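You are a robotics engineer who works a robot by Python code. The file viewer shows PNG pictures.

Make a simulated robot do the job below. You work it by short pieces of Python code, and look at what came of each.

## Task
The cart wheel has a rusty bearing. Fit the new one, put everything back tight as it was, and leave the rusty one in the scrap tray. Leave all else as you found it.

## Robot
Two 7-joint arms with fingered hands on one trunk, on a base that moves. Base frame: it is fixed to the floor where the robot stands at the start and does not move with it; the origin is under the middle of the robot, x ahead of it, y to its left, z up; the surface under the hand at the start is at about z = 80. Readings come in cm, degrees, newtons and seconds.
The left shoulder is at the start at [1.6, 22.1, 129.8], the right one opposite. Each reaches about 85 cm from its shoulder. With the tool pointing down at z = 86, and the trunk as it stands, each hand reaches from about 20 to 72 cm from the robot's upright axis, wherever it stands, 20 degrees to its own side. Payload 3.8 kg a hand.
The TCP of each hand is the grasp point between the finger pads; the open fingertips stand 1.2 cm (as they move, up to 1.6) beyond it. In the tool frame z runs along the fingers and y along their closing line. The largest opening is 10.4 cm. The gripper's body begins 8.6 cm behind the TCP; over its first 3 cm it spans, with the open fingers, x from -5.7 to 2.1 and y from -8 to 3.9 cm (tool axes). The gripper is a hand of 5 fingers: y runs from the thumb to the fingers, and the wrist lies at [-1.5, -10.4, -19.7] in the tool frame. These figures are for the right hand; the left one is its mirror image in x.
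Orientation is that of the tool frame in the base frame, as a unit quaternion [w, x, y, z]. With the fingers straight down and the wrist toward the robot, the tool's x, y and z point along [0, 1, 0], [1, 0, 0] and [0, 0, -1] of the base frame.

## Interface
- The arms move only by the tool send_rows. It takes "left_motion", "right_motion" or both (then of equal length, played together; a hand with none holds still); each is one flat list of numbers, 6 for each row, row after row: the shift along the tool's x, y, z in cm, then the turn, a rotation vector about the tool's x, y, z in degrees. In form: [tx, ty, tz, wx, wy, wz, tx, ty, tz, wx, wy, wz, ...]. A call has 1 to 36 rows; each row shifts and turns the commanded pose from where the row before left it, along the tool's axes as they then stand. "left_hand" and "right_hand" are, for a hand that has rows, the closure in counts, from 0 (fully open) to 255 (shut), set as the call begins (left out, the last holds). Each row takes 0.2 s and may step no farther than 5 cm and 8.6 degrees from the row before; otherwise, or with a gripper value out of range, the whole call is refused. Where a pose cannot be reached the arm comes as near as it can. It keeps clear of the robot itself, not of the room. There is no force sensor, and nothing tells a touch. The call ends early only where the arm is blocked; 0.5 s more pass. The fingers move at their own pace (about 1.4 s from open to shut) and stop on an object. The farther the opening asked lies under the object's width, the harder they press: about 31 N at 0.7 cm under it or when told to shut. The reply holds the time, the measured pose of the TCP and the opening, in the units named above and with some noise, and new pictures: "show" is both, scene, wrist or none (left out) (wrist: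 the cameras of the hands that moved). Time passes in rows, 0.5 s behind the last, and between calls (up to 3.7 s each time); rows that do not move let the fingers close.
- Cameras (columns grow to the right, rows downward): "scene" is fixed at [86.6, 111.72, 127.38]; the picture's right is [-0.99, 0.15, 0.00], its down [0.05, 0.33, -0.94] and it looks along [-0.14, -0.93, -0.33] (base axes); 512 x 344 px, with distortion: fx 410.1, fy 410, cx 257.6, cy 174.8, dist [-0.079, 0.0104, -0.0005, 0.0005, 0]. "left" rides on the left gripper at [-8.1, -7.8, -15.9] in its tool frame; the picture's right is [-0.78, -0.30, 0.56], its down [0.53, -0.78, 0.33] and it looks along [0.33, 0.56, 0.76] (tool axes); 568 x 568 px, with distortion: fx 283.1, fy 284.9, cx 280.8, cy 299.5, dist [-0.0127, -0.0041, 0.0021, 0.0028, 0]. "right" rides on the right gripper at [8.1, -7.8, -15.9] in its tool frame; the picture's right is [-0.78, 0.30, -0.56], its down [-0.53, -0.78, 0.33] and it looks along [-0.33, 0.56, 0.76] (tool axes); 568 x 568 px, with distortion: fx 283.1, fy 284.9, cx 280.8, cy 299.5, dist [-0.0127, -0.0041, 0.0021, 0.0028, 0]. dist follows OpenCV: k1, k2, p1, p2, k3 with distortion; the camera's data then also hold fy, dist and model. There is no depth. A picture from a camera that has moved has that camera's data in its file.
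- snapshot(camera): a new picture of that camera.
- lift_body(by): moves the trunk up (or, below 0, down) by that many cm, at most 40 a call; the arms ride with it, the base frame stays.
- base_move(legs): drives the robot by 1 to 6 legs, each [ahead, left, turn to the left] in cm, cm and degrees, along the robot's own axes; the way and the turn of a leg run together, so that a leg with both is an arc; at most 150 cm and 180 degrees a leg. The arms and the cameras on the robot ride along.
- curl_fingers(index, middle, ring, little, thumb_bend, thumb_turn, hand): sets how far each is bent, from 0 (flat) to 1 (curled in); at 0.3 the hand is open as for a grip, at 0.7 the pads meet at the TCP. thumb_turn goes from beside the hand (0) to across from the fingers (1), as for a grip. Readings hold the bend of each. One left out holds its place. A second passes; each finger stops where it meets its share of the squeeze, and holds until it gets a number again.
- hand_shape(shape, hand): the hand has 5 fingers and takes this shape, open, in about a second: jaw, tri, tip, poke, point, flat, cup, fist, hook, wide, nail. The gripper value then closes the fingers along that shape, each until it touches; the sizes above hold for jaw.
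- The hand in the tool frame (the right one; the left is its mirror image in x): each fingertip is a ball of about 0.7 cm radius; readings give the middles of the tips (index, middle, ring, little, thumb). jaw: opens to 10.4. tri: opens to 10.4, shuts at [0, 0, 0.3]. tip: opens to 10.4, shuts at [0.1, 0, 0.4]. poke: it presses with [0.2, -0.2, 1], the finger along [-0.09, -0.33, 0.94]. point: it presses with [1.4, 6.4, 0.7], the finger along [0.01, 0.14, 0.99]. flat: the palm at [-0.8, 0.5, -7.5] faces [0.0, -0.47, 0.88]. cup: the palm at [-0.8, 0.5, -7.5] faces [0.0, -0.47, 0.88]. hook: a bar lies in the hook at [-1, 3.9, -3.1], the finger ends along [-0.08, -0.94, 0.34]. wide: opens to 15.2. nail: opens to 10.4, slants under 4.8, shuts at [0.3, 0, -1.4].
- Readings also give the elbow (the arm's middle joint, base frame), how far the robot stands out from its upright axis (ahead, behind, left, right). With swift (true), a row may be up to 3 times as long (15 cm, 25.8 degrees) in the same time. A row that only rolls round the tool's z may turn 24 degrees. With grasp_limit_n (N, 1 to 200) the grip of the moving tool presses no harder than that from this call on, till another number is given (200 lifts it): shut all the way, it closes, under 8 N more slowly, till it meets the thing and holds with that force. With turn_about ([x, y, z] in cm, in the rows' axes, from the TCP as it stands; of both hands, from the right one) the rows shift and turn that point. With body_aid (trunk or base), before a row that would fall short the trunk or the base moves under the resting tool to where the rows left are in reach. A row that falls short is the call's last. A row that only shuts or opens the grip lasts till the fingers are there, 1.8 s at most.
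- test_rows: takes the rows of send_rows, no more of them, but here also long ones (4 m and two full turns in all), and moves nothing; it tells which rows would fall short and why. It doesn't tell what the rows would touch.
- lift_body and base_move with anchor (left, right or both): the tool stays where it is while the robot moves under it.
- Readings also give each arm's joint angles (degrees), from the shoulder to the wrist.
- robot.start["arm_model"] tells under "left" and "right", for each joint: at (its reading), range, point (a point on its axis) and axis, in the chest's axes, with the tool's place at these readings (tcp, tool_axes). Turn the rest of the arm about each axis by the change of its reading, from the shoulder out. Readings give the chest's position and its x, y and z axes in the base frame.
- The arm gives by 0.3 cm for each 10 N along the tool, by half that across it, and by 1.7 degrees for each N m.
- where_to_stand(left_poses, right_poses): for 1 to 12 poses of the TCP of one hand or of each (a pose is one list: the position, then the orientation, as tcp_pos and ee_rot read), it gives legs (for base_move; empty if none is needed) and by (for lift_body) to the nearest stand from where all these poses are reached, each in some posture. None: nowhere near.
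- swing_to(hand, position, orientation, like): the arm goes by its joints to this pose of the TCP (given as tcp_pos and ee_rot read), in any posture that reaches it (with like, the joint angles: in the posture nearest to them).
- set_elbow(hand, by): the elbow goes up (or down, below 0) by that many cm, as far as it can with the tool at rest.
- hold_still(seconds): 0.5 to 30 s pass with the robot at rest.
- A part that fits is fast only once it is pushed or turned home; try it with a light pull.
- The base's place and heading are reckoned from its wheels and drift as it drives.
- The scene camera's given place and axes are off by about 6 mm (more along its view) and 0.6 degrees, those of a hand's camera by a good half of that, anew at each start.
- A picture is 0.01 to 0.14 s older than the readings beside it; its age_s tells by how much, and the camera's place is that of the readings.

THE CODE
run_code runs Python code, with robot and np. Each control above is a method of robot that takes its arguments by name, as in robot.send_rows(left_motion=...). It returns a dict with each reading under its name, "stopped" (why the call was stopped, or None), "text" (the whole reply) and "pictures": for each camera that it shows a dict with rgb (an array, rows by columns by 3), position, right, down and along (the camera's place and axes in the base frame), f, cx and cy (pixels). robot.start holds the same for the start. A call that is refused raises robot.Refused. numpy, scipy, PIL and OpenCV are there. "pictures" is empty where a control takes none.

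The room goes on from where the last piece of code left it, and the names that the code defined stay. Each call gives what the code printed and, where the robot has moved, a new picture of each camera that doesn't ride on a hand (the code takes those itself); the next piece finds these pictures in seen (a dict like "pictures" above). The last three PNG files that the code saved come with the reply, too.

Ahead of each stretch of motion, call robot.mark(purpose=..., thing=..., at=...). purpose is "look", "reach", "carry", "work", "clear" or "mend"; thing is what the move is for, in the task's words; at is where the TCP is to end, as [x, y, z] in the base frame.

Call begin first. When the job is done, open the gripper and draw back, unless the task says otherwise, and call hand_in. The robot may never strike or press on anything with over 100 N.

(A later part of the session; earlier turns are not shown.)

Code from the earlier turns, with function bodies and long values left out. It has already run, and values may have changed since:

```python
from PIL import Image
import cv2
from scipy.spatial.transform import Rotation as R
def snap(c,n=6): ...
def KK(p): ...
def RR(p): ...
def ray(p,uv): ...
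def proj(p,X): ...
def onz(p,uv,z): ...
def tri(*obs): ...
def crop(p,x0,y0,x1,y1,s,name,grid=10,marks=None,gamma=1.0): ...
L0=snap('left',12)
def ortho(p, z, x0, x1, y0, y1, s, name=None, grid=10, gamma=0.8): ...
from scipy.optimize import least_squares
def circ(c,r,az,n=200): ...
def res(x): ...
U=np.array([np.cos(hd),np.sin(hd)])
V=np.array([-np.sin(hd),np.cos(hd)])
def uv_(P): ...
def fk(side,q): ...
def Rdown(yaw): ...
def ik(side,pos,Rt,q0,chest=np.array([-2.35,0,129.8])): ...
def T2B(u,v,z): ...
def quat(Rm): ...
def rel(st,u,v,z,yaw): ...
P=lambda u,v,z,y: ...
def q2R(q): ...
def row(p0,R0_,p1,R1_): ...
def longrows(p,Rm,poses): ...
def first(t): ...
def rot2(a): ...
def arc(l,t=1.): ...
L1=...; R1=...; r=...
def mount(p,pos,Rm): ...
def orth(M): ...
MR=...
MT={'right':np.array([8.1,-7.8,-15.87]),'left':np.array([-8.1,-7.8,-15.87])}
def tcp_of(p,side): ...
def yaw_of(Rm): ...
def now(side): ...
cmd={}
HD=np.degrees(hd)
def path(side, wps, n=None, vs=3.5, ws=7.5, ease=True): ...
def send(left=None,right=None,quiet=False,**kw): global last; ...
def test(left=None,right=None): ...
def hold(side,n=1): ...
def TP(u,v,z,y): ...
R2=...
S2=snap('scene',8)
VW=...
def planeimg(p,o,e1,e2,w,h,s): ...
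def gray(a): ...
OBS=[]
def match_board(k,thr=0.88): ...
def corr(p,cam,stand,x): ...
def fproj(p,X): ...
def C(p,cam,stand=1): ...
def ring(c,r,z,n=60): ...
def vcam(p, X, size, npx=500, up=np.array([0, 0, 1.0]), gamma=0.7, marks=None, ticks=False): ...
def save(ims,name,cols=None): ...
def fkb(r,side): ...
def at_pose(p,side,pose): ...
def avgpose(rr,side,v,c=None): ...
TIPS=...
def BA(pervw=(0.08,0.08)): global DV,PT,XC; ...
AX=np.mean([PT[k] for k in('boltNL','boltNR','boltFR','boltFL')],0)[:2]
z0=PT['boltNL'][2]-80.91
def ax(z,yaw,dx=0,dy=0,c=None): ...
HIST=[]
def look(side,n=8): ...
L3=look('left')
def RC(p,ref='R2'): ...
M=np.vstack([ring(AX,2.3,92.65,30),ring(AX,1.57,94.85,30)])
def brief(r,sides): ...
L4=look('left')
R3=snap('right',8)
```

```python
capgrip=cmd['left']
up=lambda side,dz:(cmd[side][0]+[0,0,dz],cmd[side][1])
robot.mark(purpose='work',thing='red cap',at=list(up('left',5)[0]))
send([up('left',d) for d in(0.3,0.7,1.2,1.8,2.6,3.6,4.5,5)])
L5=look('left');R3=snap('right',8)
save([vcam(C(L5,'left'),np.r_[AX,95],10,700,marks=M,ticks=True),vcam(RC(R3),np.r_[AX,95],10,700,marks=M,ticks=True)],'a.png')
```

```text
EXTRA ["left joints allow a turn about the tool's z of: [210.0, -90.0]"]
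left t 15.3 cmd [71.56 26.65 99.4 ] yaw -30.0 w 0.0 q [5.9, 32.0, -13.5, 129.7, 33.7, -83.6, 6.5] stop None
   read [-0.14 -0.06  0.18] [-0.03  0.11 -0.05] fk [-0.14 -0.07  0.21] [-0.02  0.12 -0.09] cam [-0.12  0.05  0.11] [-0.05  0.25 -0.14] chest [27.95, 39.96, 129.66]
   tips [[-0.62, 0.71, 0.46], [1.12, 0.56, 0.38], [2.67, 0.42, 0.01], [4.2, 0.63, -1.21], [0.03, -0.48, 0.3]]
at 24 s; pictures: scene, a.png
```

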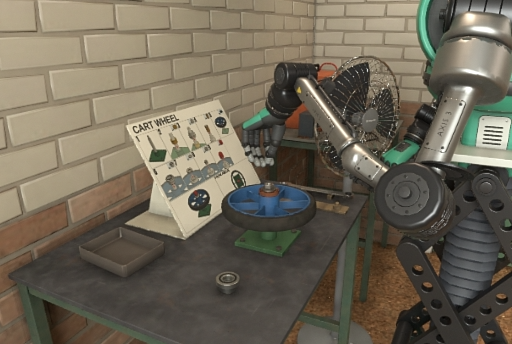

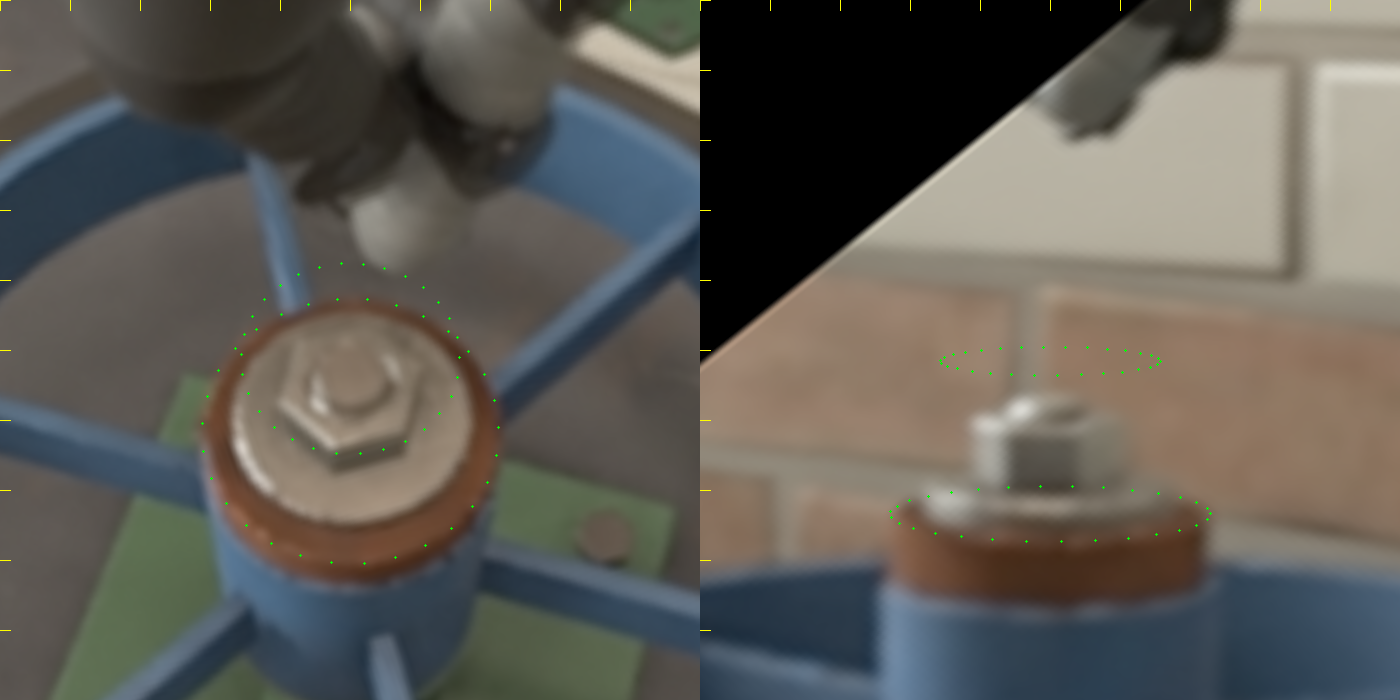

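```python
La=snap('left',8);Ra=snap('right',8);Sa=snap('scene',8)
crop(La,0,0,568,568,2,'a.png',grid=50,gamma=0.8);crop(Ra,0,0,568,568,2,'b.png',grid=50,gamma=0.8);crop(Sa,0,0,512,344,3,'c.png',grid=50,gamma=0.8)
def reds(p):
    a=p['rgbf'];m=((a[...,0]>1.9*a[...,1])&(a[...,0]>2.1*a[...,2])&(a[...,0]>50)).astype(np.uint8)
    n,l,s,c=cv2.connectedComponentsWithStats(m);return [(c[i].round(1),s[i,4]) for i in range(1,n) if s[i,4]>3]
for n,p in(('L',La),('R',Ra),('S',Sa),('L5',L5)):print(n,reds(p))
```

```text
L [(array([264.9, 117. ]), np.int32(78)), (array([273.5, 151.3]), np.int32(147)), (array([328.6, 180.1]), np.int32(17)), (array([241.3, 278. ]), np.int32(32)), (array([328.6, 345.4]), np.int32(5))]
R [(array([436. , 140.7]), np.int32(20)), (array([514.9, 211.5]), np.int32(104)), (array([547.6, 218.4]), np.int32(59)), (array([459.5, 244. ]), np.int32(12))]
S [(array([319. ,  69.5]), np.int32(4)), (array([320. ,  76.5]), np.int32(6)), (array([294.7, 117.9]), np.int32(129)), (array([220.5, 142. ]), np.int32(4)), (array([220.5, 154.7]), np.int32(13))]
L5 [(array([264.9, 117. ]), np.int32(78)), (array([273.5, 151.3]), np.int32(147)), (array([328.6, 180.1]), np.int32(17)), (array([241.3, 278.3]), np.int32(33)), (array([326.5, 345. ]), np.int32(4)), (array([349. , 377.5]), np.int32(4))]
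at 37 s; pictures: a.png, b.png, c.png
```

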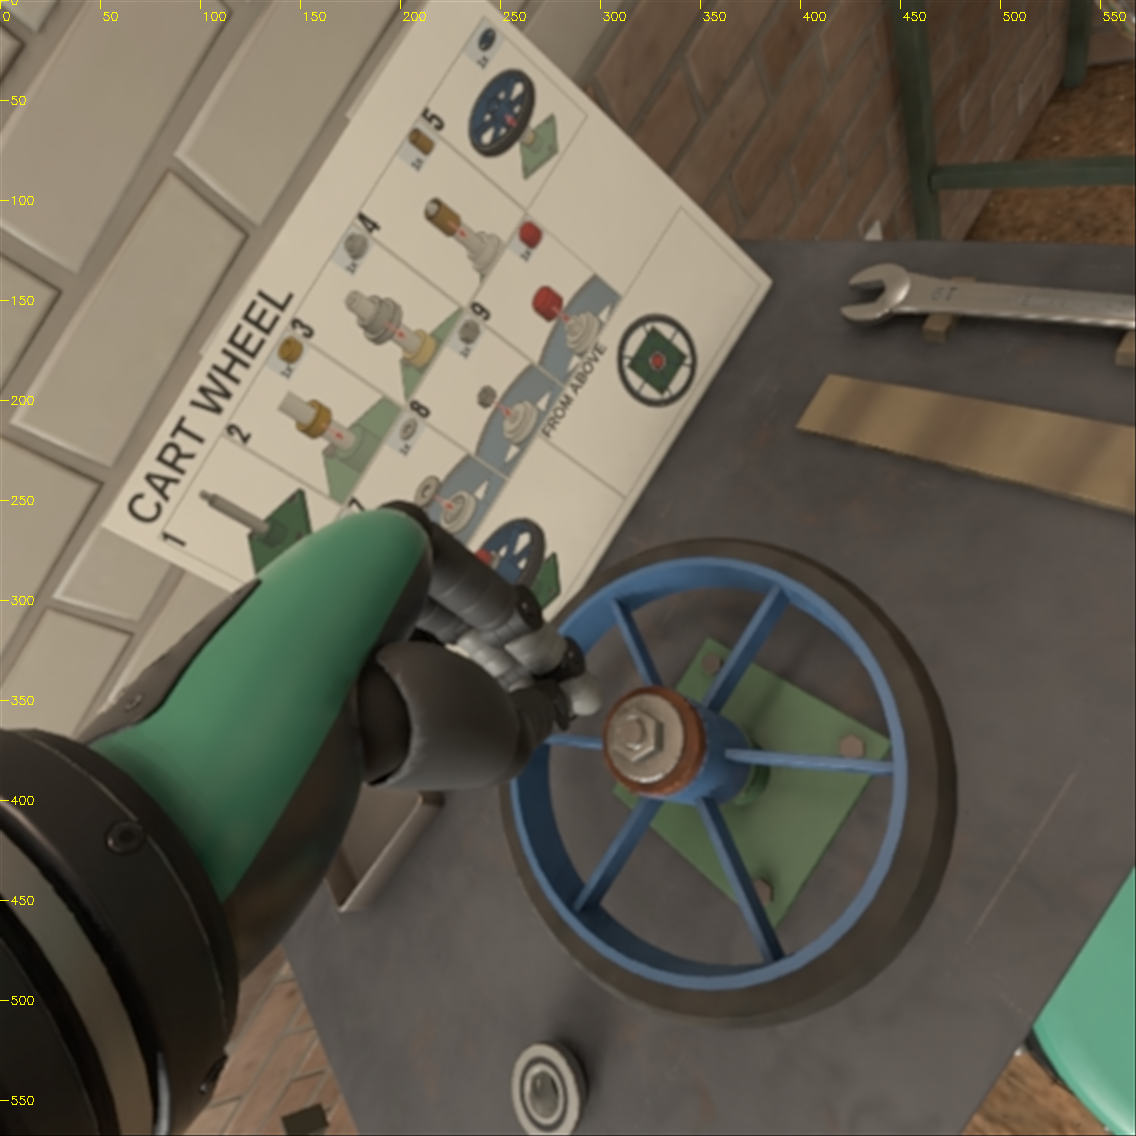

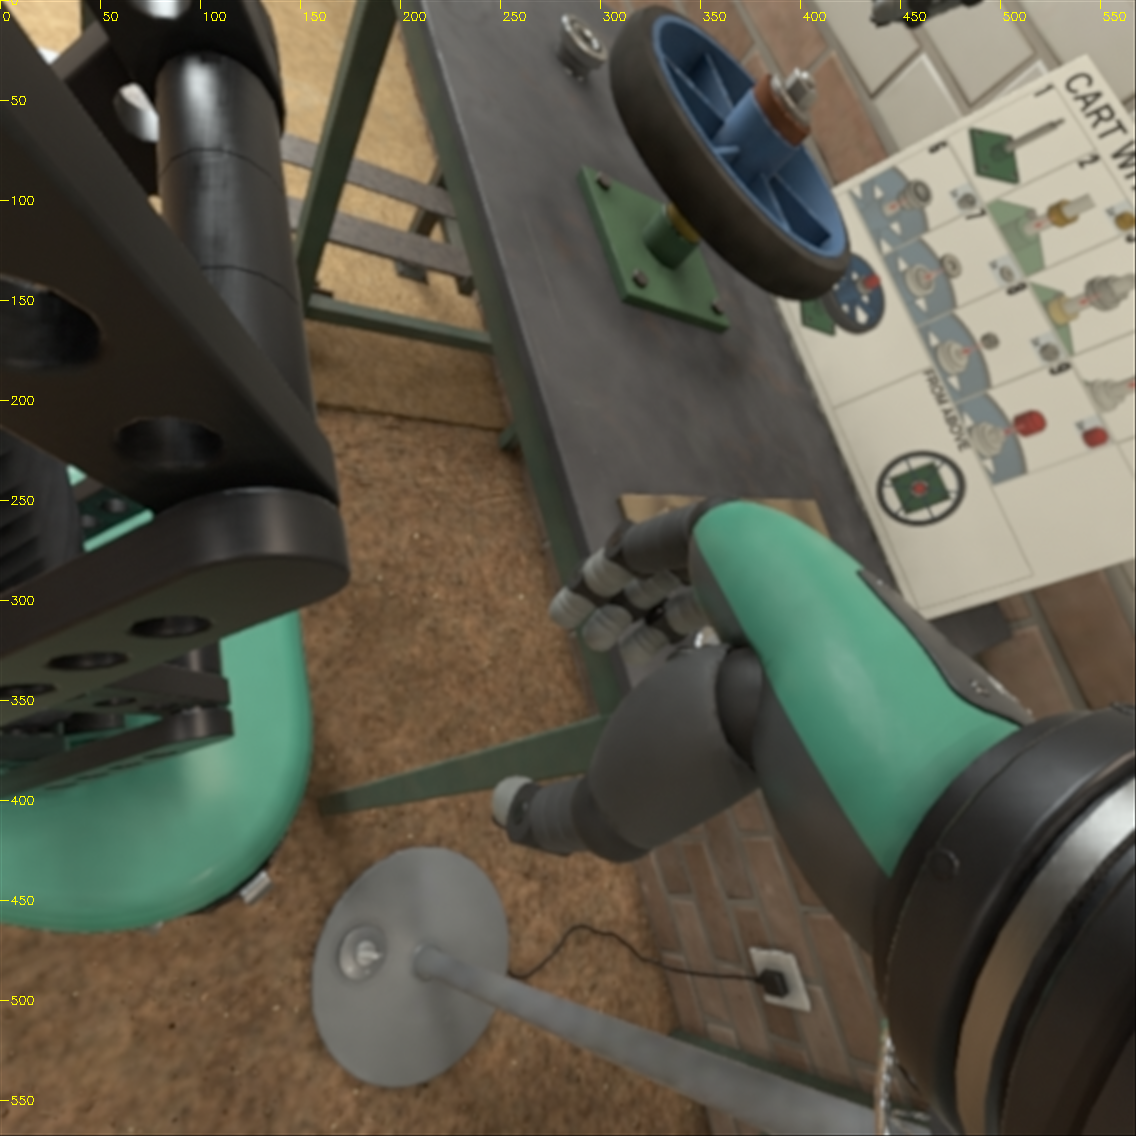

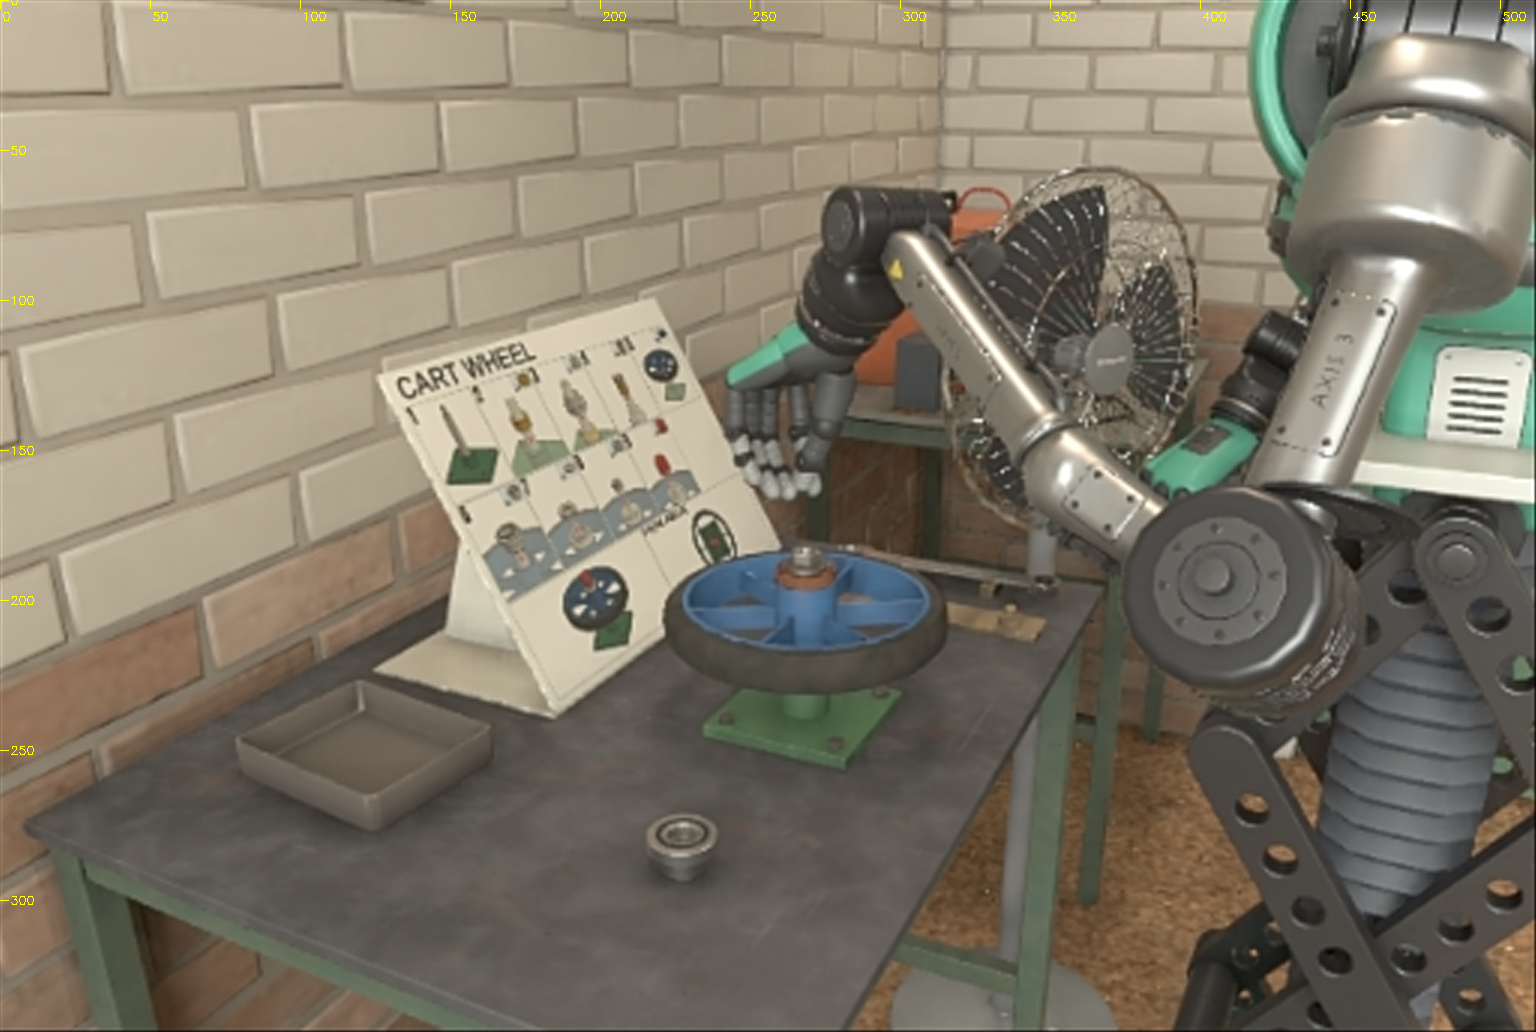

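```python
def dif(a,b,k=12):
    a=a['rgbf'] if 'rgbf' in a else a['rgb'].astype(float);b=b['rgbf'] if 'rgbf' in b else b['rgb'].astype(float)
    b=b*a.mean((0,1))/b.mean((0,1))
    d=cv2.GaussianBlur((a-b).astype(np.float32),(0,0),1.0);return (128+k*d).clip(0,255).astype(np.uint8)
Image.fromarray(np.hstack([dif(L5,La),dif(R3,Ra),dif(Ra,R2)])).save('a.png')
Image.fromarray(np.hstack([dif(seen['scene'],Sa,5),dif(Sa,S2,5)])).resize((1792,602)).save('b.png')
Lb=snap('left',2);print(robot.snapshot(camera='scene')['text'])
```

```text
taken
at 40 s; pictures: a.png, b.png
```

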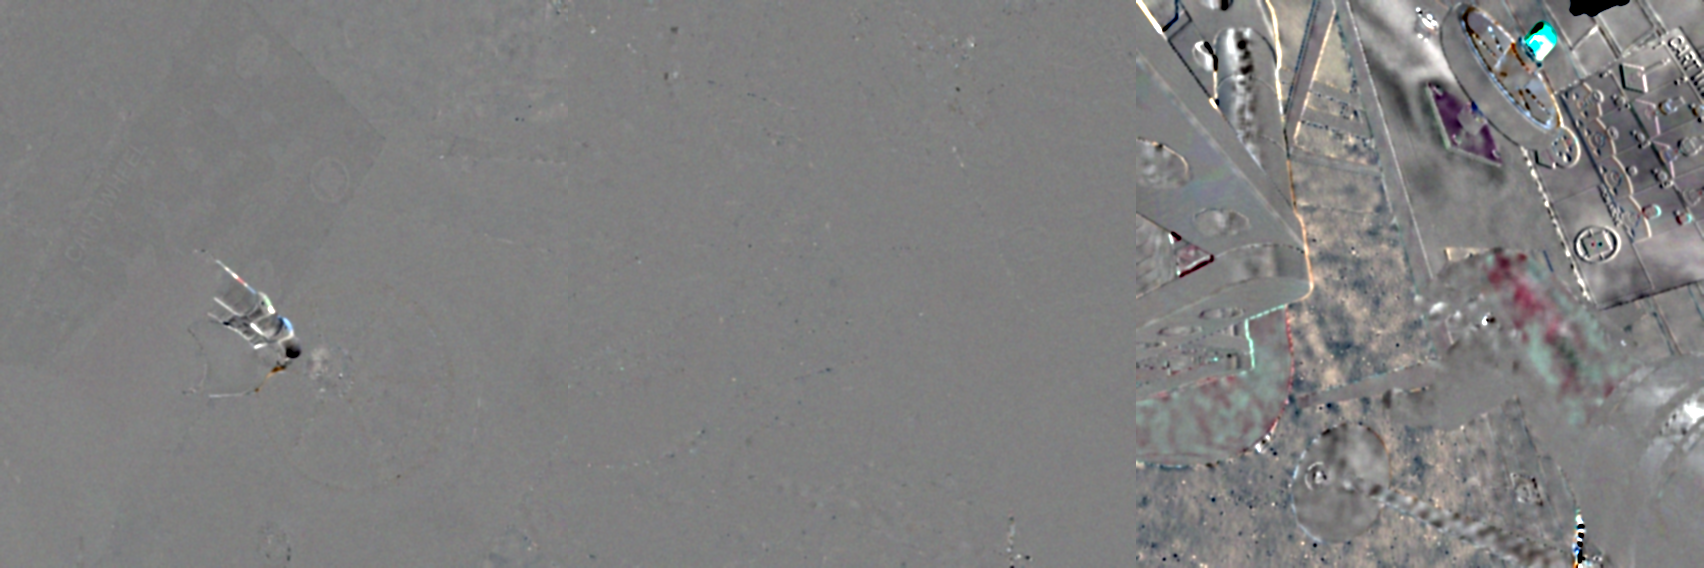

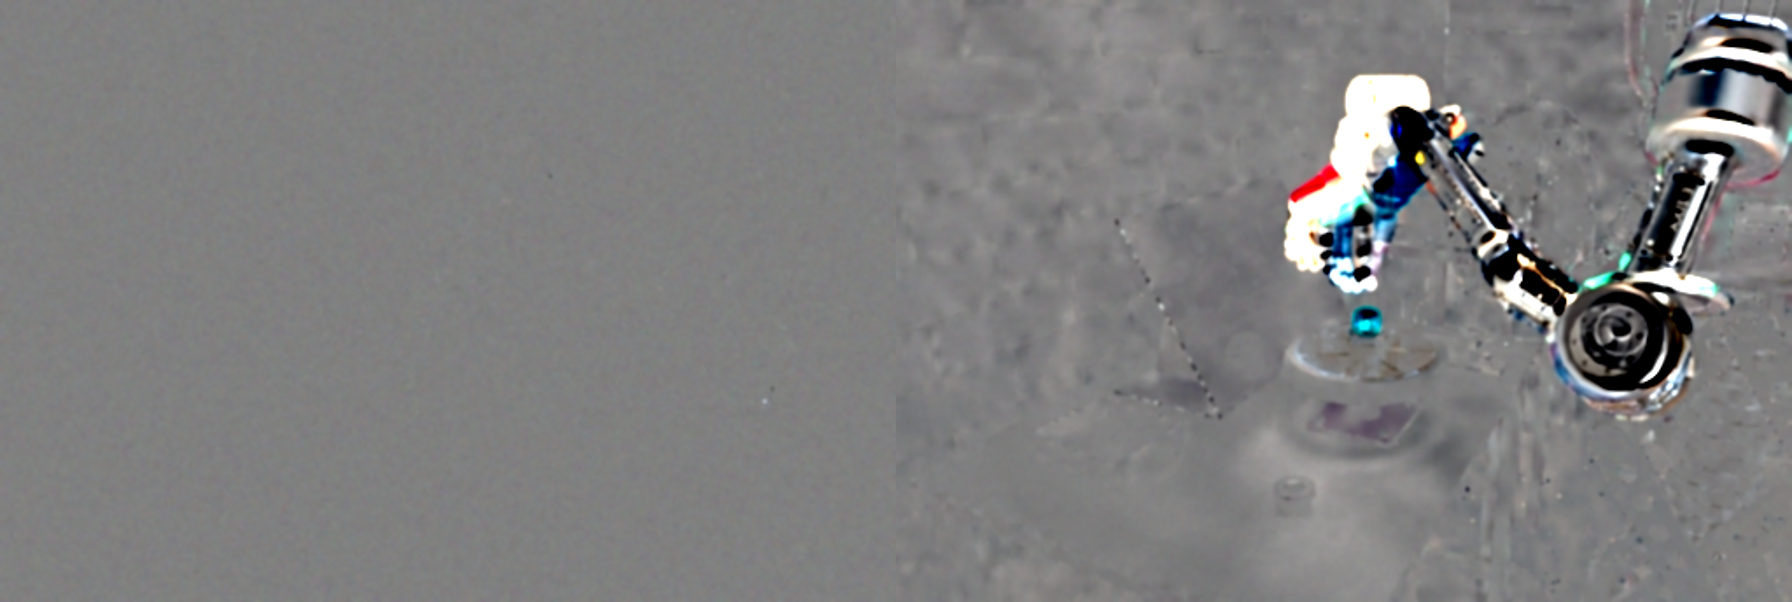

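```python
Sa=snap('scene',6);Ra=snap('right',6);La=snap('left',6)
crop(Sa,225,80,325,190,9,'a.png',gamma=0.6)
crop(Ra,0,0,280,568,2.6,'b.png',gamma=0.6,grid=50)
crop(Sa,270,170,512,344,6,'c.png',gamma=0.6,grid=50)
for n,p in(('L',La),('R',Ra),('S',Sa)):print(n,reds(p))
```

```text
L [(array([264.9, 117. ]), np.int32(78)), (array([273.5, 151.3]), np.int32(147)), (array([328.6, 180.1]), np.int32(17)), (array([241.3, 278. ]), np.int32(30))]
R [(array([436. , 140.7]), np.int32(20)), (array([514.9, 211.5]), np.int32(105)), (array([547.6, 218.4]), np.int32(59)), (array([459.5, 244. ]), np.int32(12))]
S [(array([319. ,  69.5]), np.int32(4)), (array([320. ,  76.5]), np.int32(6)), (array([294.7, 117.7]), np.int32(133)), (array([220.5, 142. ]), np.int32(4)), (array([220.5, 154.7]), np.int32(13))]
at 51 s; pictures: a.png, b.png, c.png
```

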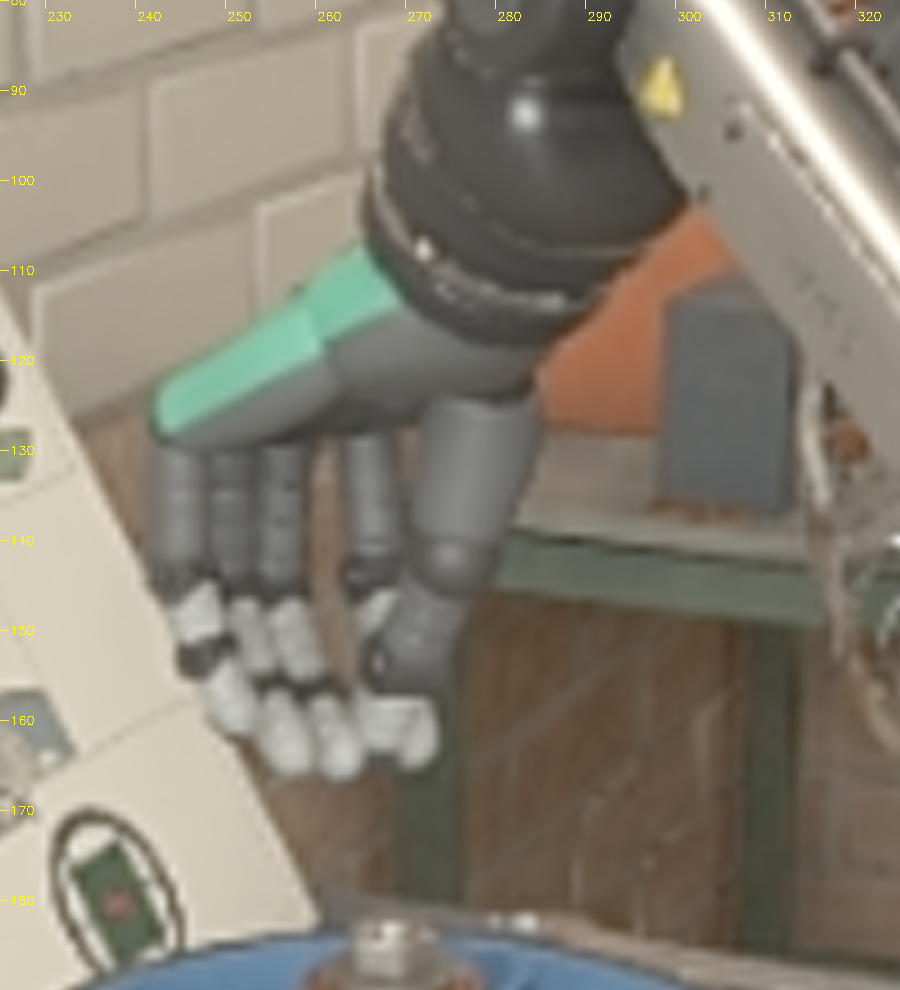

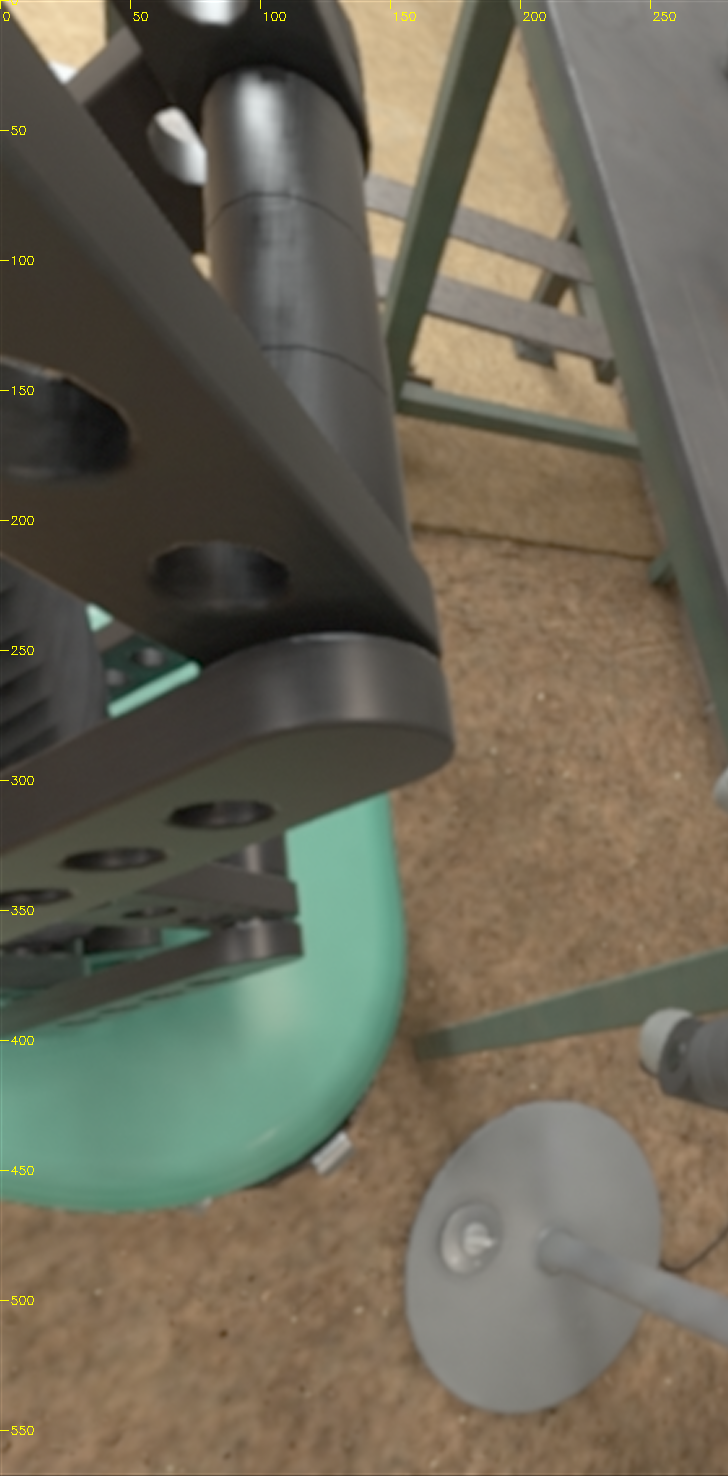

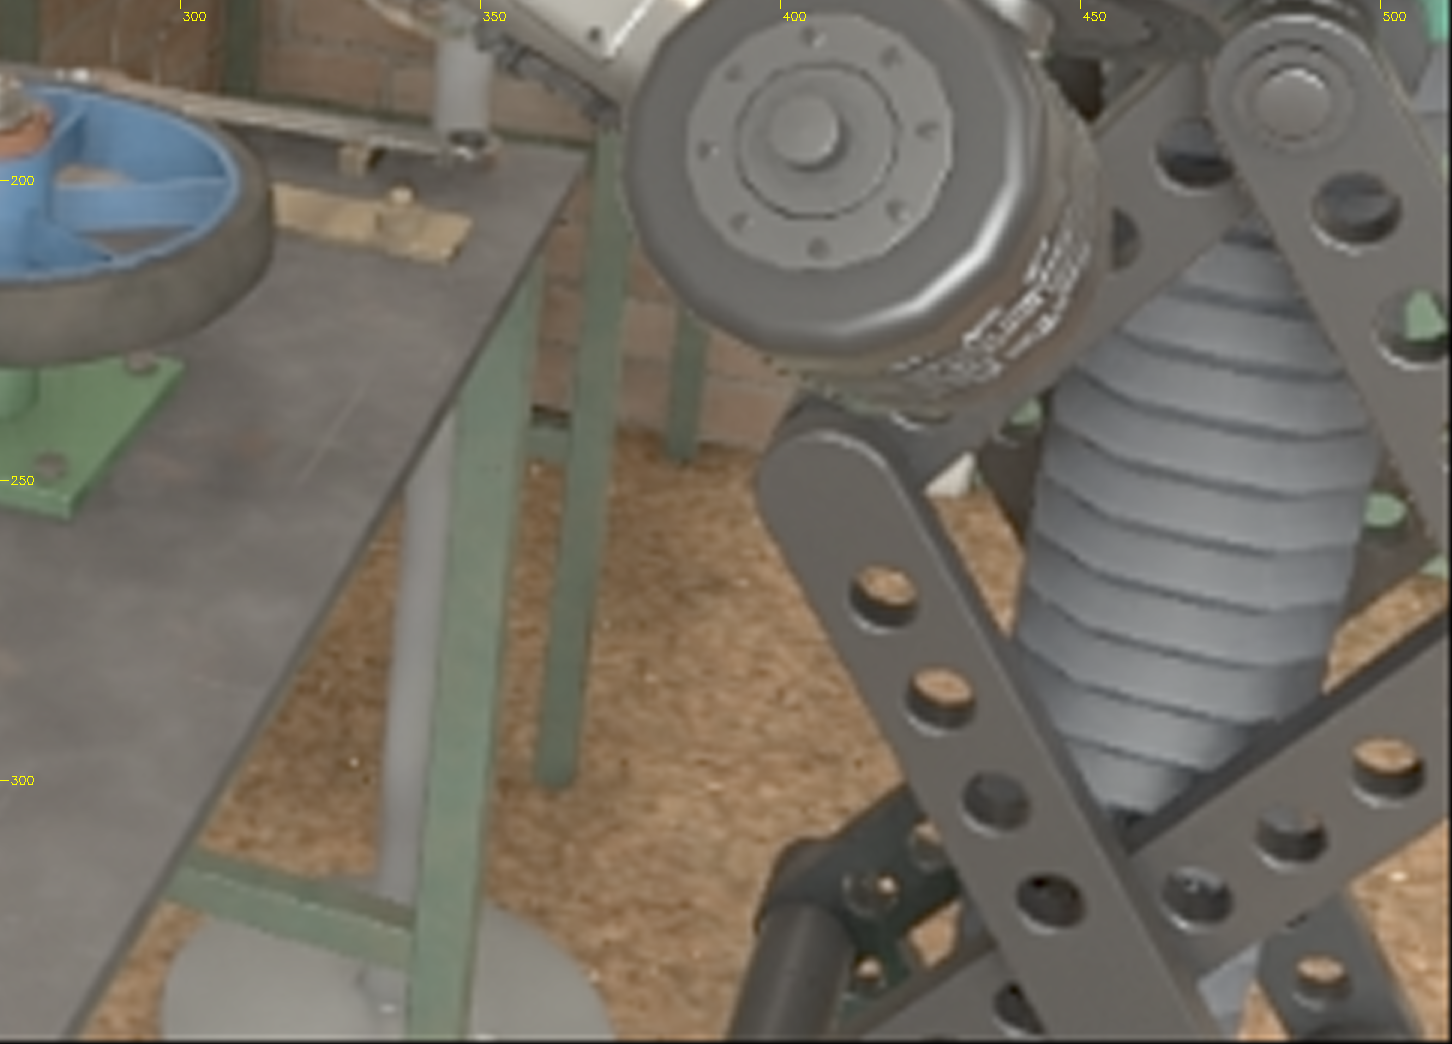

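```python
cL=C(L5,'left')
def top(p,c,z,size=5,npx=600,gamma=0.7,marks=None):
    # view from above in table axes: up = into the bench, left = left
    g=(npx/2-np.arange(npx))*size/npx;uu,vv=np.meshgrid(g,g,indexing='ij');P_=np.zeros((npx,npx,3));P_[...,:2]=np.array(c[:2])+uu[...,None]*U+vv[...,None]*V;P_[...,2]=z
    uv=fproj(p,P_.reshape(-1,3)).reshape(npx,npx,2).astype(np.float32)
    im=((p['rgbf'].clip(0,255)/255)**gamma*255).astype(np.float32)
    o_=cv2.remap(im,uv[...,0],uv[...,1],cv2.INTER_CUBIC).clip(0,255).astype(np.uint8).copy()
    if marks is not None:
        for M in np.atleast_2d(marks):
            Q=M if len(M)==2 else (p['position']+(M-p['position'])*(z-p['position'][2])/(M[2]-p['position'][2]))
            d=Q[:2]-np.array(c[:2]);cv2.circle(o_,(int(round(npx/2-d@V*npx/size)),int(round(npx/2-d@U*npx/size))),1,(0,255,0),-1)
    for i in range(-int(size/2),int(size/2)+1):
        q=int(npx/2+i*npx/size);cv2.line(o_,(q,0),(q,10),(255,255,0),1);cv2.line(o_,(0,q),(10,q),(255,255,0),1)
    return o_
def hexa(c,z,a,af=1.9,n=6):
    t=np.radians(a+HD+60*np.arange(7));Pn=np.c_[c[0]+af/np.sqrt(3)*np.cos(t),c[1]+af/np.sqrt(3)*np.sin(t),np.full(7,z)]
    return np.vstack([Pn[i]+(Pn[i+1]-Pn[i])*k/n for i in range(6) for k in range(n)])
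L5b=dict(L5);L5b['rgbf']=(L5['rgbf']+La['rgbf'])/2;cL=C(L5b,'left')
save([top(cL,AX,94.0,5,700),vcam(RC(Ra),np.r_[AX,93.5],5,700,ticks=True,marks=np.vstack([ring(AX,1.75,93.05,20),ring(AX,0.6,94.45,12),hexa(AX,94.05,0)]))],'a.png')
```

```text
at 51 s; pictures: a.png
```

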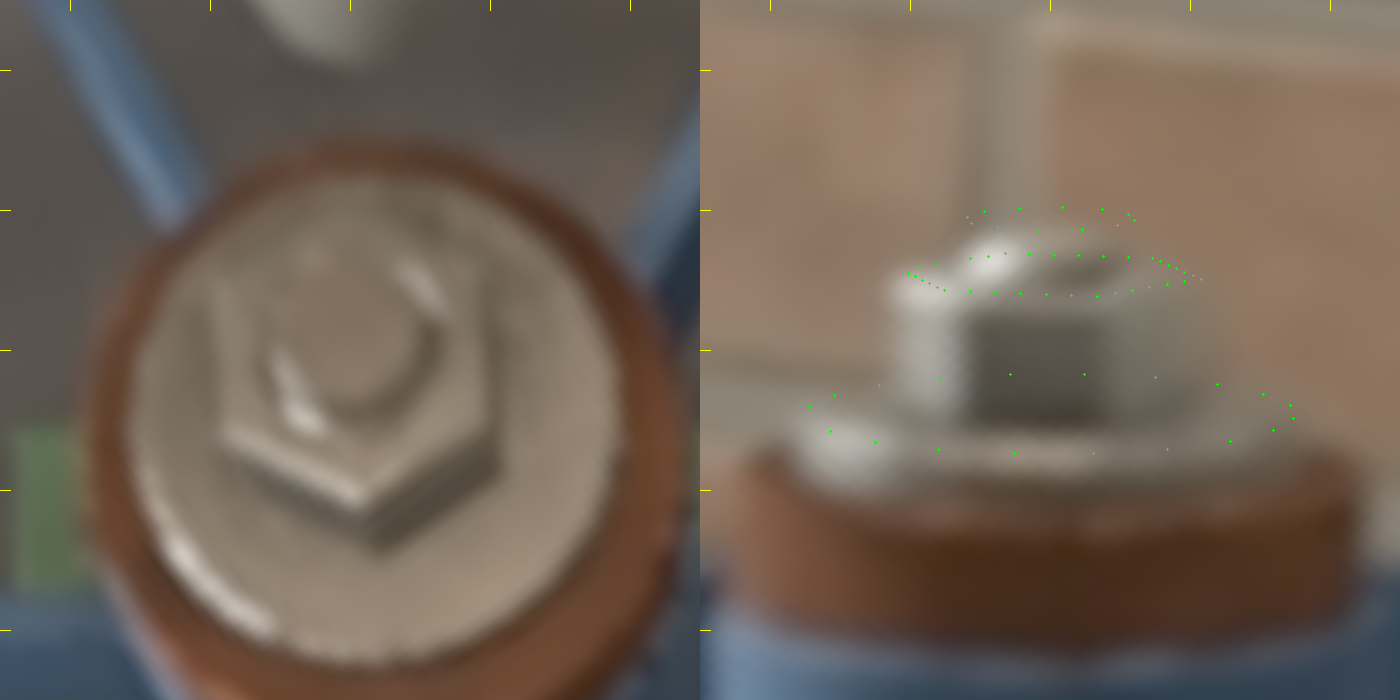

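```python
print('jaw tips',tri((DV['R0'],(233.6,322.3)),(DV['L2'],(453.3,141.5))),tri((DV['R0'],(241.8,330.5)),(DV['L2'],(456,127.5))))
print('ring',tri((DV['R0'],(100,403.3)),(DV['S'],(347.8,193.3))))
wc=T2B(14.5,5.7,81.5)
ims=[top(p,wc,81.6,26,910)[:,330:580] for p in(DV['R0'],DV['R1'],DV['L2'],cL,DV['S'])]
save(ims,'a.png')
save([vcam(DV['S'],T2B(10,5.7,81.5),16,1200,ticks=True)[400:800]],'b.png')
```

```text
jaw tips (array([63.08, -4.3 , 80.79]), [array([-0.8,  0.4]), array([-0.9, -0.5])]) (array([62.37, -6.1 , 81.37]), [array([-0.3,  0.2]), array([-0.4, -0.2])])
ring (array([44.46,  6.52, 81.69]), [array([ 0.4, -0.3]), array([0.2, 0. ])])
at 51 s; pictures: a.png, b.png
```

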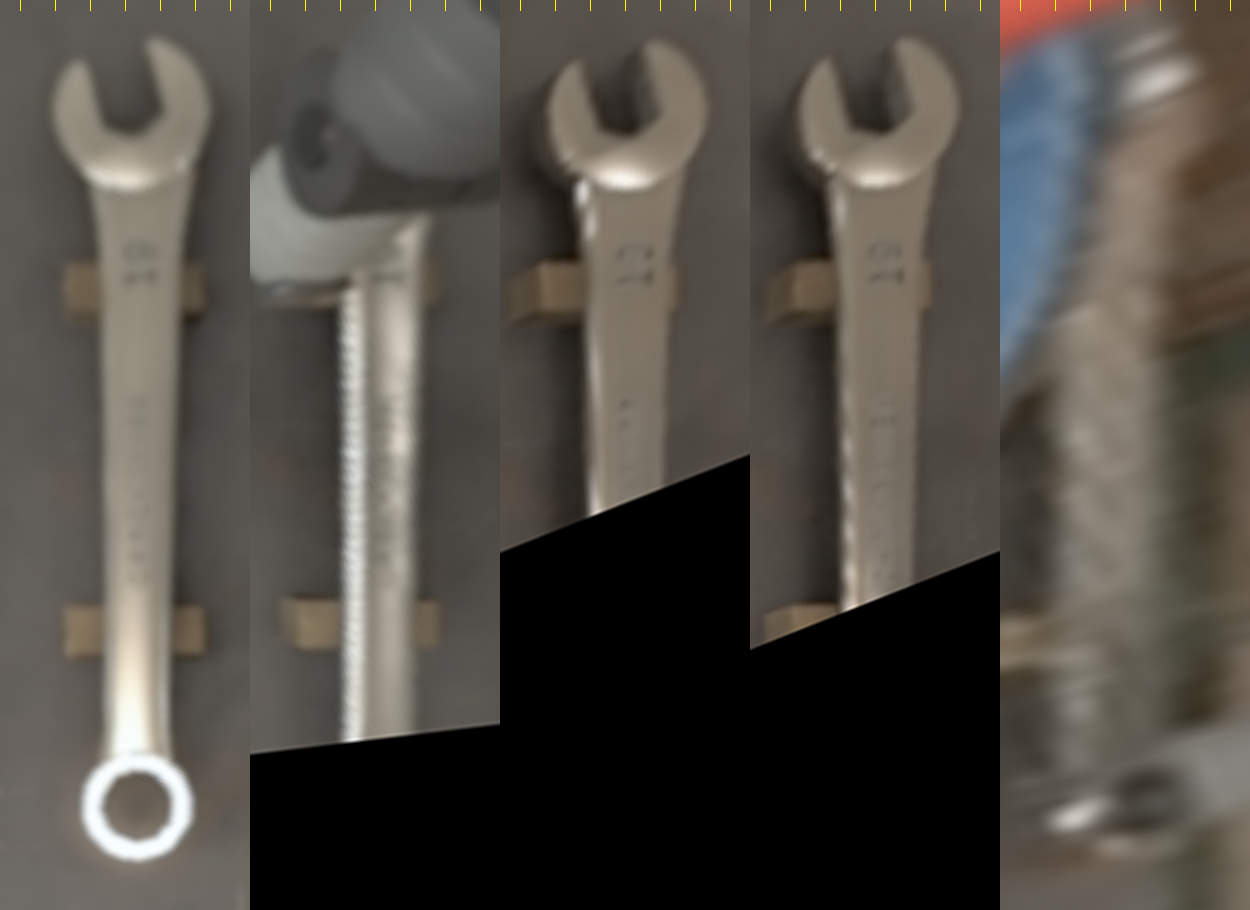

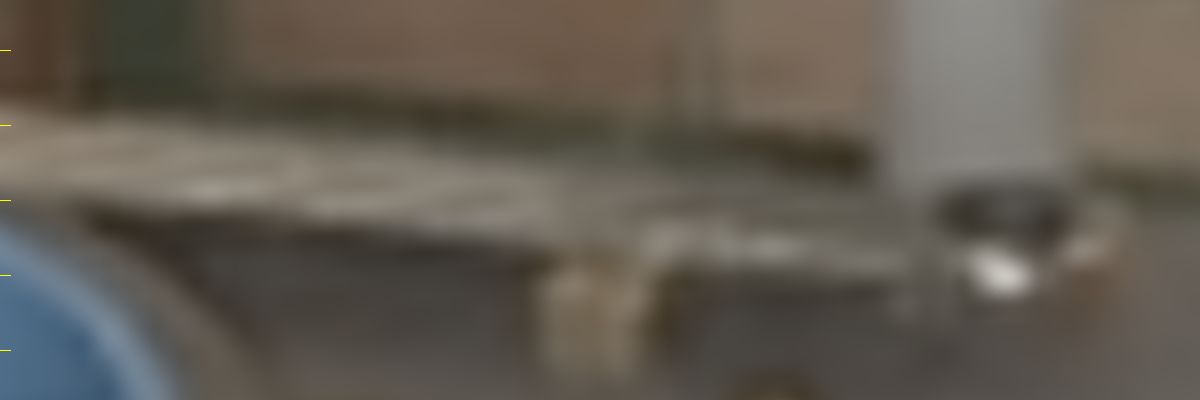

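```python
pL=path('left',[TP(15.5,20,97,-65),TP(14.6,7,90,-88),TP(14.6,5.35,86,-90)],vs=3.5)
t=test(pL);print(t,len(pL))
if t.startswith('every'):
    robot.mark(purpose='reach',thing='wrench',at=list(TP(14.6,5.35,81.4,-90)[0]))
    send(pL,left_hand=145,grasp_limit_n=18)
    L6=look('left');crop(L6,0,0,568,568,2,'a.png',grid=50,gamma=0.8);print(reds(L6))
    Image.fromarray(top(C(L6,'left'),wc,81.6,26,1170)[:,385:785]).save('b.png')
```

```text
every row is in reach 12
EXTRA ["left joints allow a turn about the tool's z of: [40.0, -70.0]"]
left t 56.1 cmd [52.78  0.79 86.  ] yaw -90.0 w 4.45 q [39.2, -1.2, -57.3, 68.4, 53.5, -62.3, -40.3] stop None
   read [-0.11 -0.26  0.24] [ 0.25  0.04 -0.03] fk [-0.04 -0.21  0.09] [ 0.26  0.05 -0.03] cam [-0.2  -0.23  0.01] [ 0.21  0.08 -0.19] chest [28.1, 39.94, 129.47]
   tips [[-0.6, 2.85, 0.39], [1.07, 2.91, 0.37], [2.72, 3.01, 0.05], [4.21, 3.11, -1.14], [-0.05, -3.1, 0.34]]
[(array([193.1,  30.1]), np.int32(17)), (array([27.4, 33.6]), np.int32(7)), (array([191.2,  39.5]), np.int32(13)), (array([36.6, 46.5]), np.int32(11)), (array([31.2, 48.4]), np.int32(8)), (array([34.4, 64.6]), np.int32(329)), (array([178.9,  60.4]), np.int32(14)), (array([11.4, 85.1]), np.int32(483)), (array([ 24.2, 111.8]), np.int32(1165)), (array([ 75.7, 111.6]), np.int32(147)), (array([ 58.8, 136. ]), np.int32(1027)), (array([ 91.4, 118.7]), np.int32(11)), (array([120. , 119.9]), np.int32(42)), (array([135.8, 132.3]), np.int32(62)), (array([ 77.8, 156.2]), np.int32(186)), (array([ 91.7, 168.5]), np.int32(155)), (array([104.9, 172.1]), np.int32(43))]
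at 56 s; pictures: scene, a.png, b.png
```

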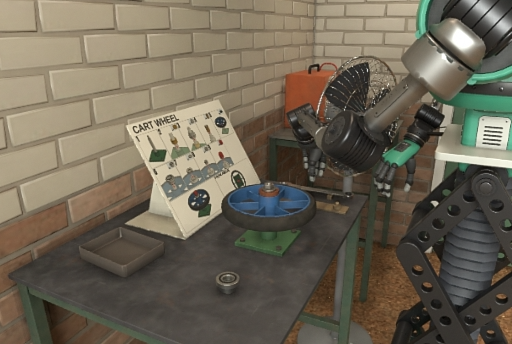

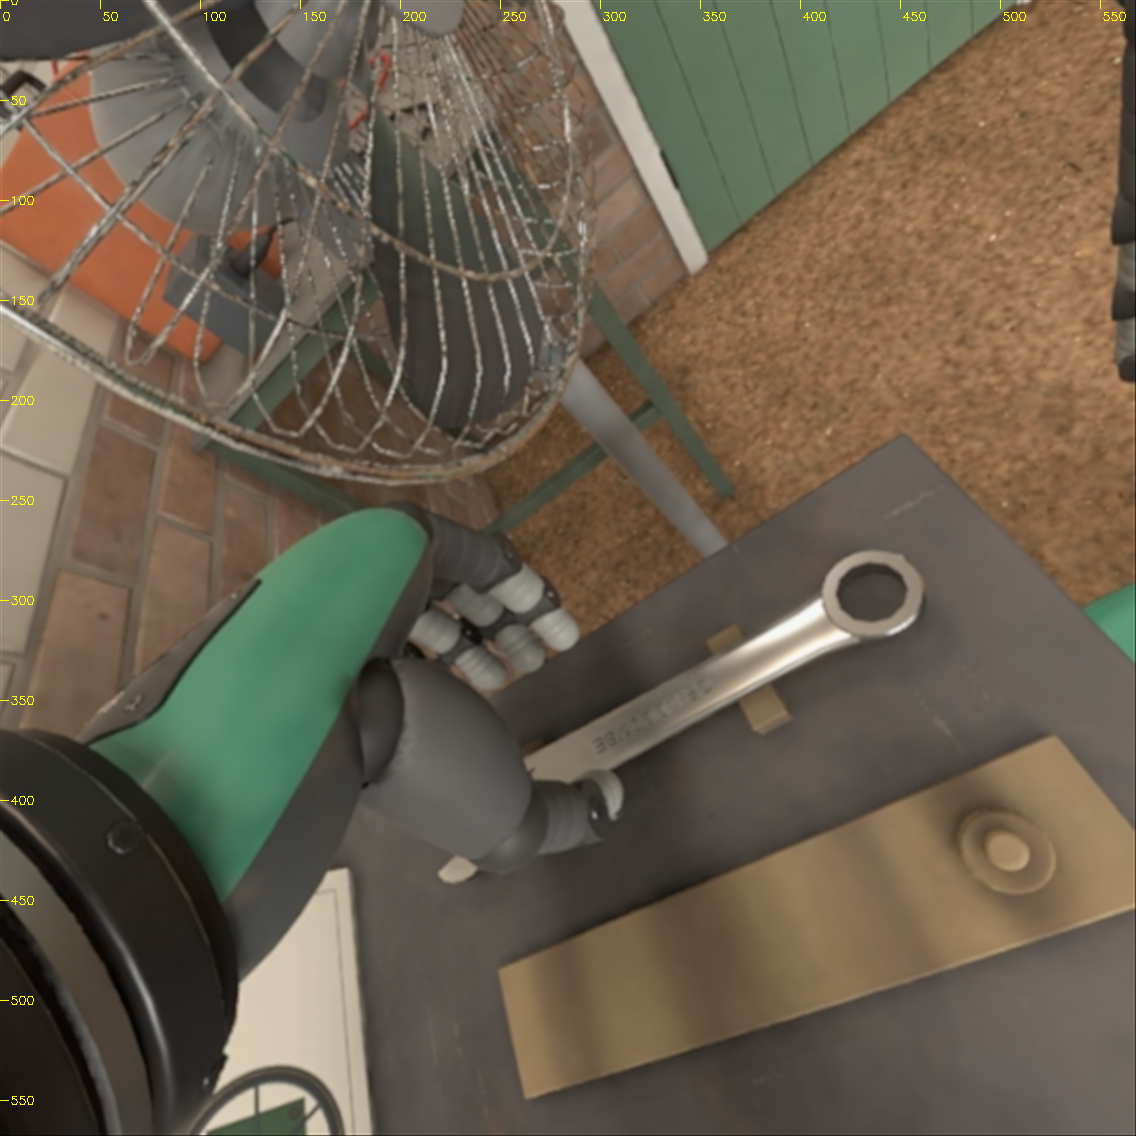

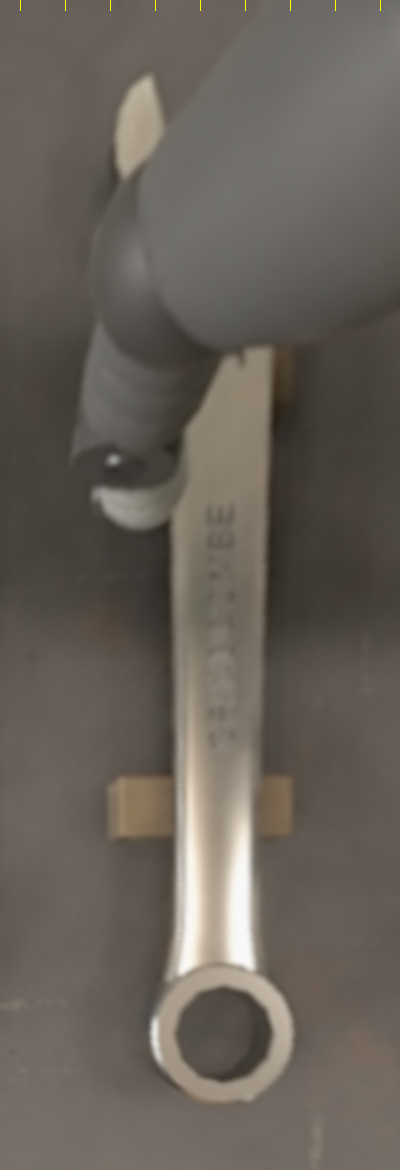

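```python
c6=C(L6,'left');print(uv_(c6['position']),uv_(DV['R0']['position']))
X,e=tri((c6,(436.3,296.7)),(DV['R0'],(100,403.3)),(DV['S'],(347.8,193.3)));print(X,e,uv_(X))
print('peg',tri((c6,(504,425.7)),(DV['R0'],(81.2,338.2)),(DV['S'],(337,202.3))))
print('corner',uv_(onz(c6,(452,217),80.0)),uv_(onz(DV['R0'],(78.5,473.5),80.0)))
print('strip',[uv_(onz(c6,q,80.25)).round(2) for q in[(249.5,484.5),(263,549.5),(528.5,368)]],uv_(PT['stripFR']),uv_(PT['stripFL']))
save([top(c6,X,81.8,4.5,700),top(DV['R0'],X,81.8,4.5,700)],'a.png')
```

```text
[[  6.38079952  13.01463623 102.02120815]] [[  1.72214854   4.66127578 123.29185093]]
[44.44  6.49 81.69] [array([0.5, 0.5]), array([ 0.6, -0.1]), array([ 0.2, -0. ])] [[ 4.50283827  5.35949135 81.69      ]]
peg (array([49.92, 12.52, 81.79]), [array([2. , 1.1]), array([0.4, 0.6]), array([-0.1, -0.1])])
corner [[-3.12437783e-02 -3.09134084e-01  8.00000000e+01]] [[-0.17117511 -0.42078961 80.        ]]
strip [array([[24.6 , 11.14, 80.25]]), array([[24.6 , 15.49, 80.25]]), array([[ 2.74, 11.2 , 80.25]])] [[24.58266814 11.2718356  80.20002344]] [[24.51893013 15.60831387 80.38532037]]
at 56 s; pictures: a.png
```

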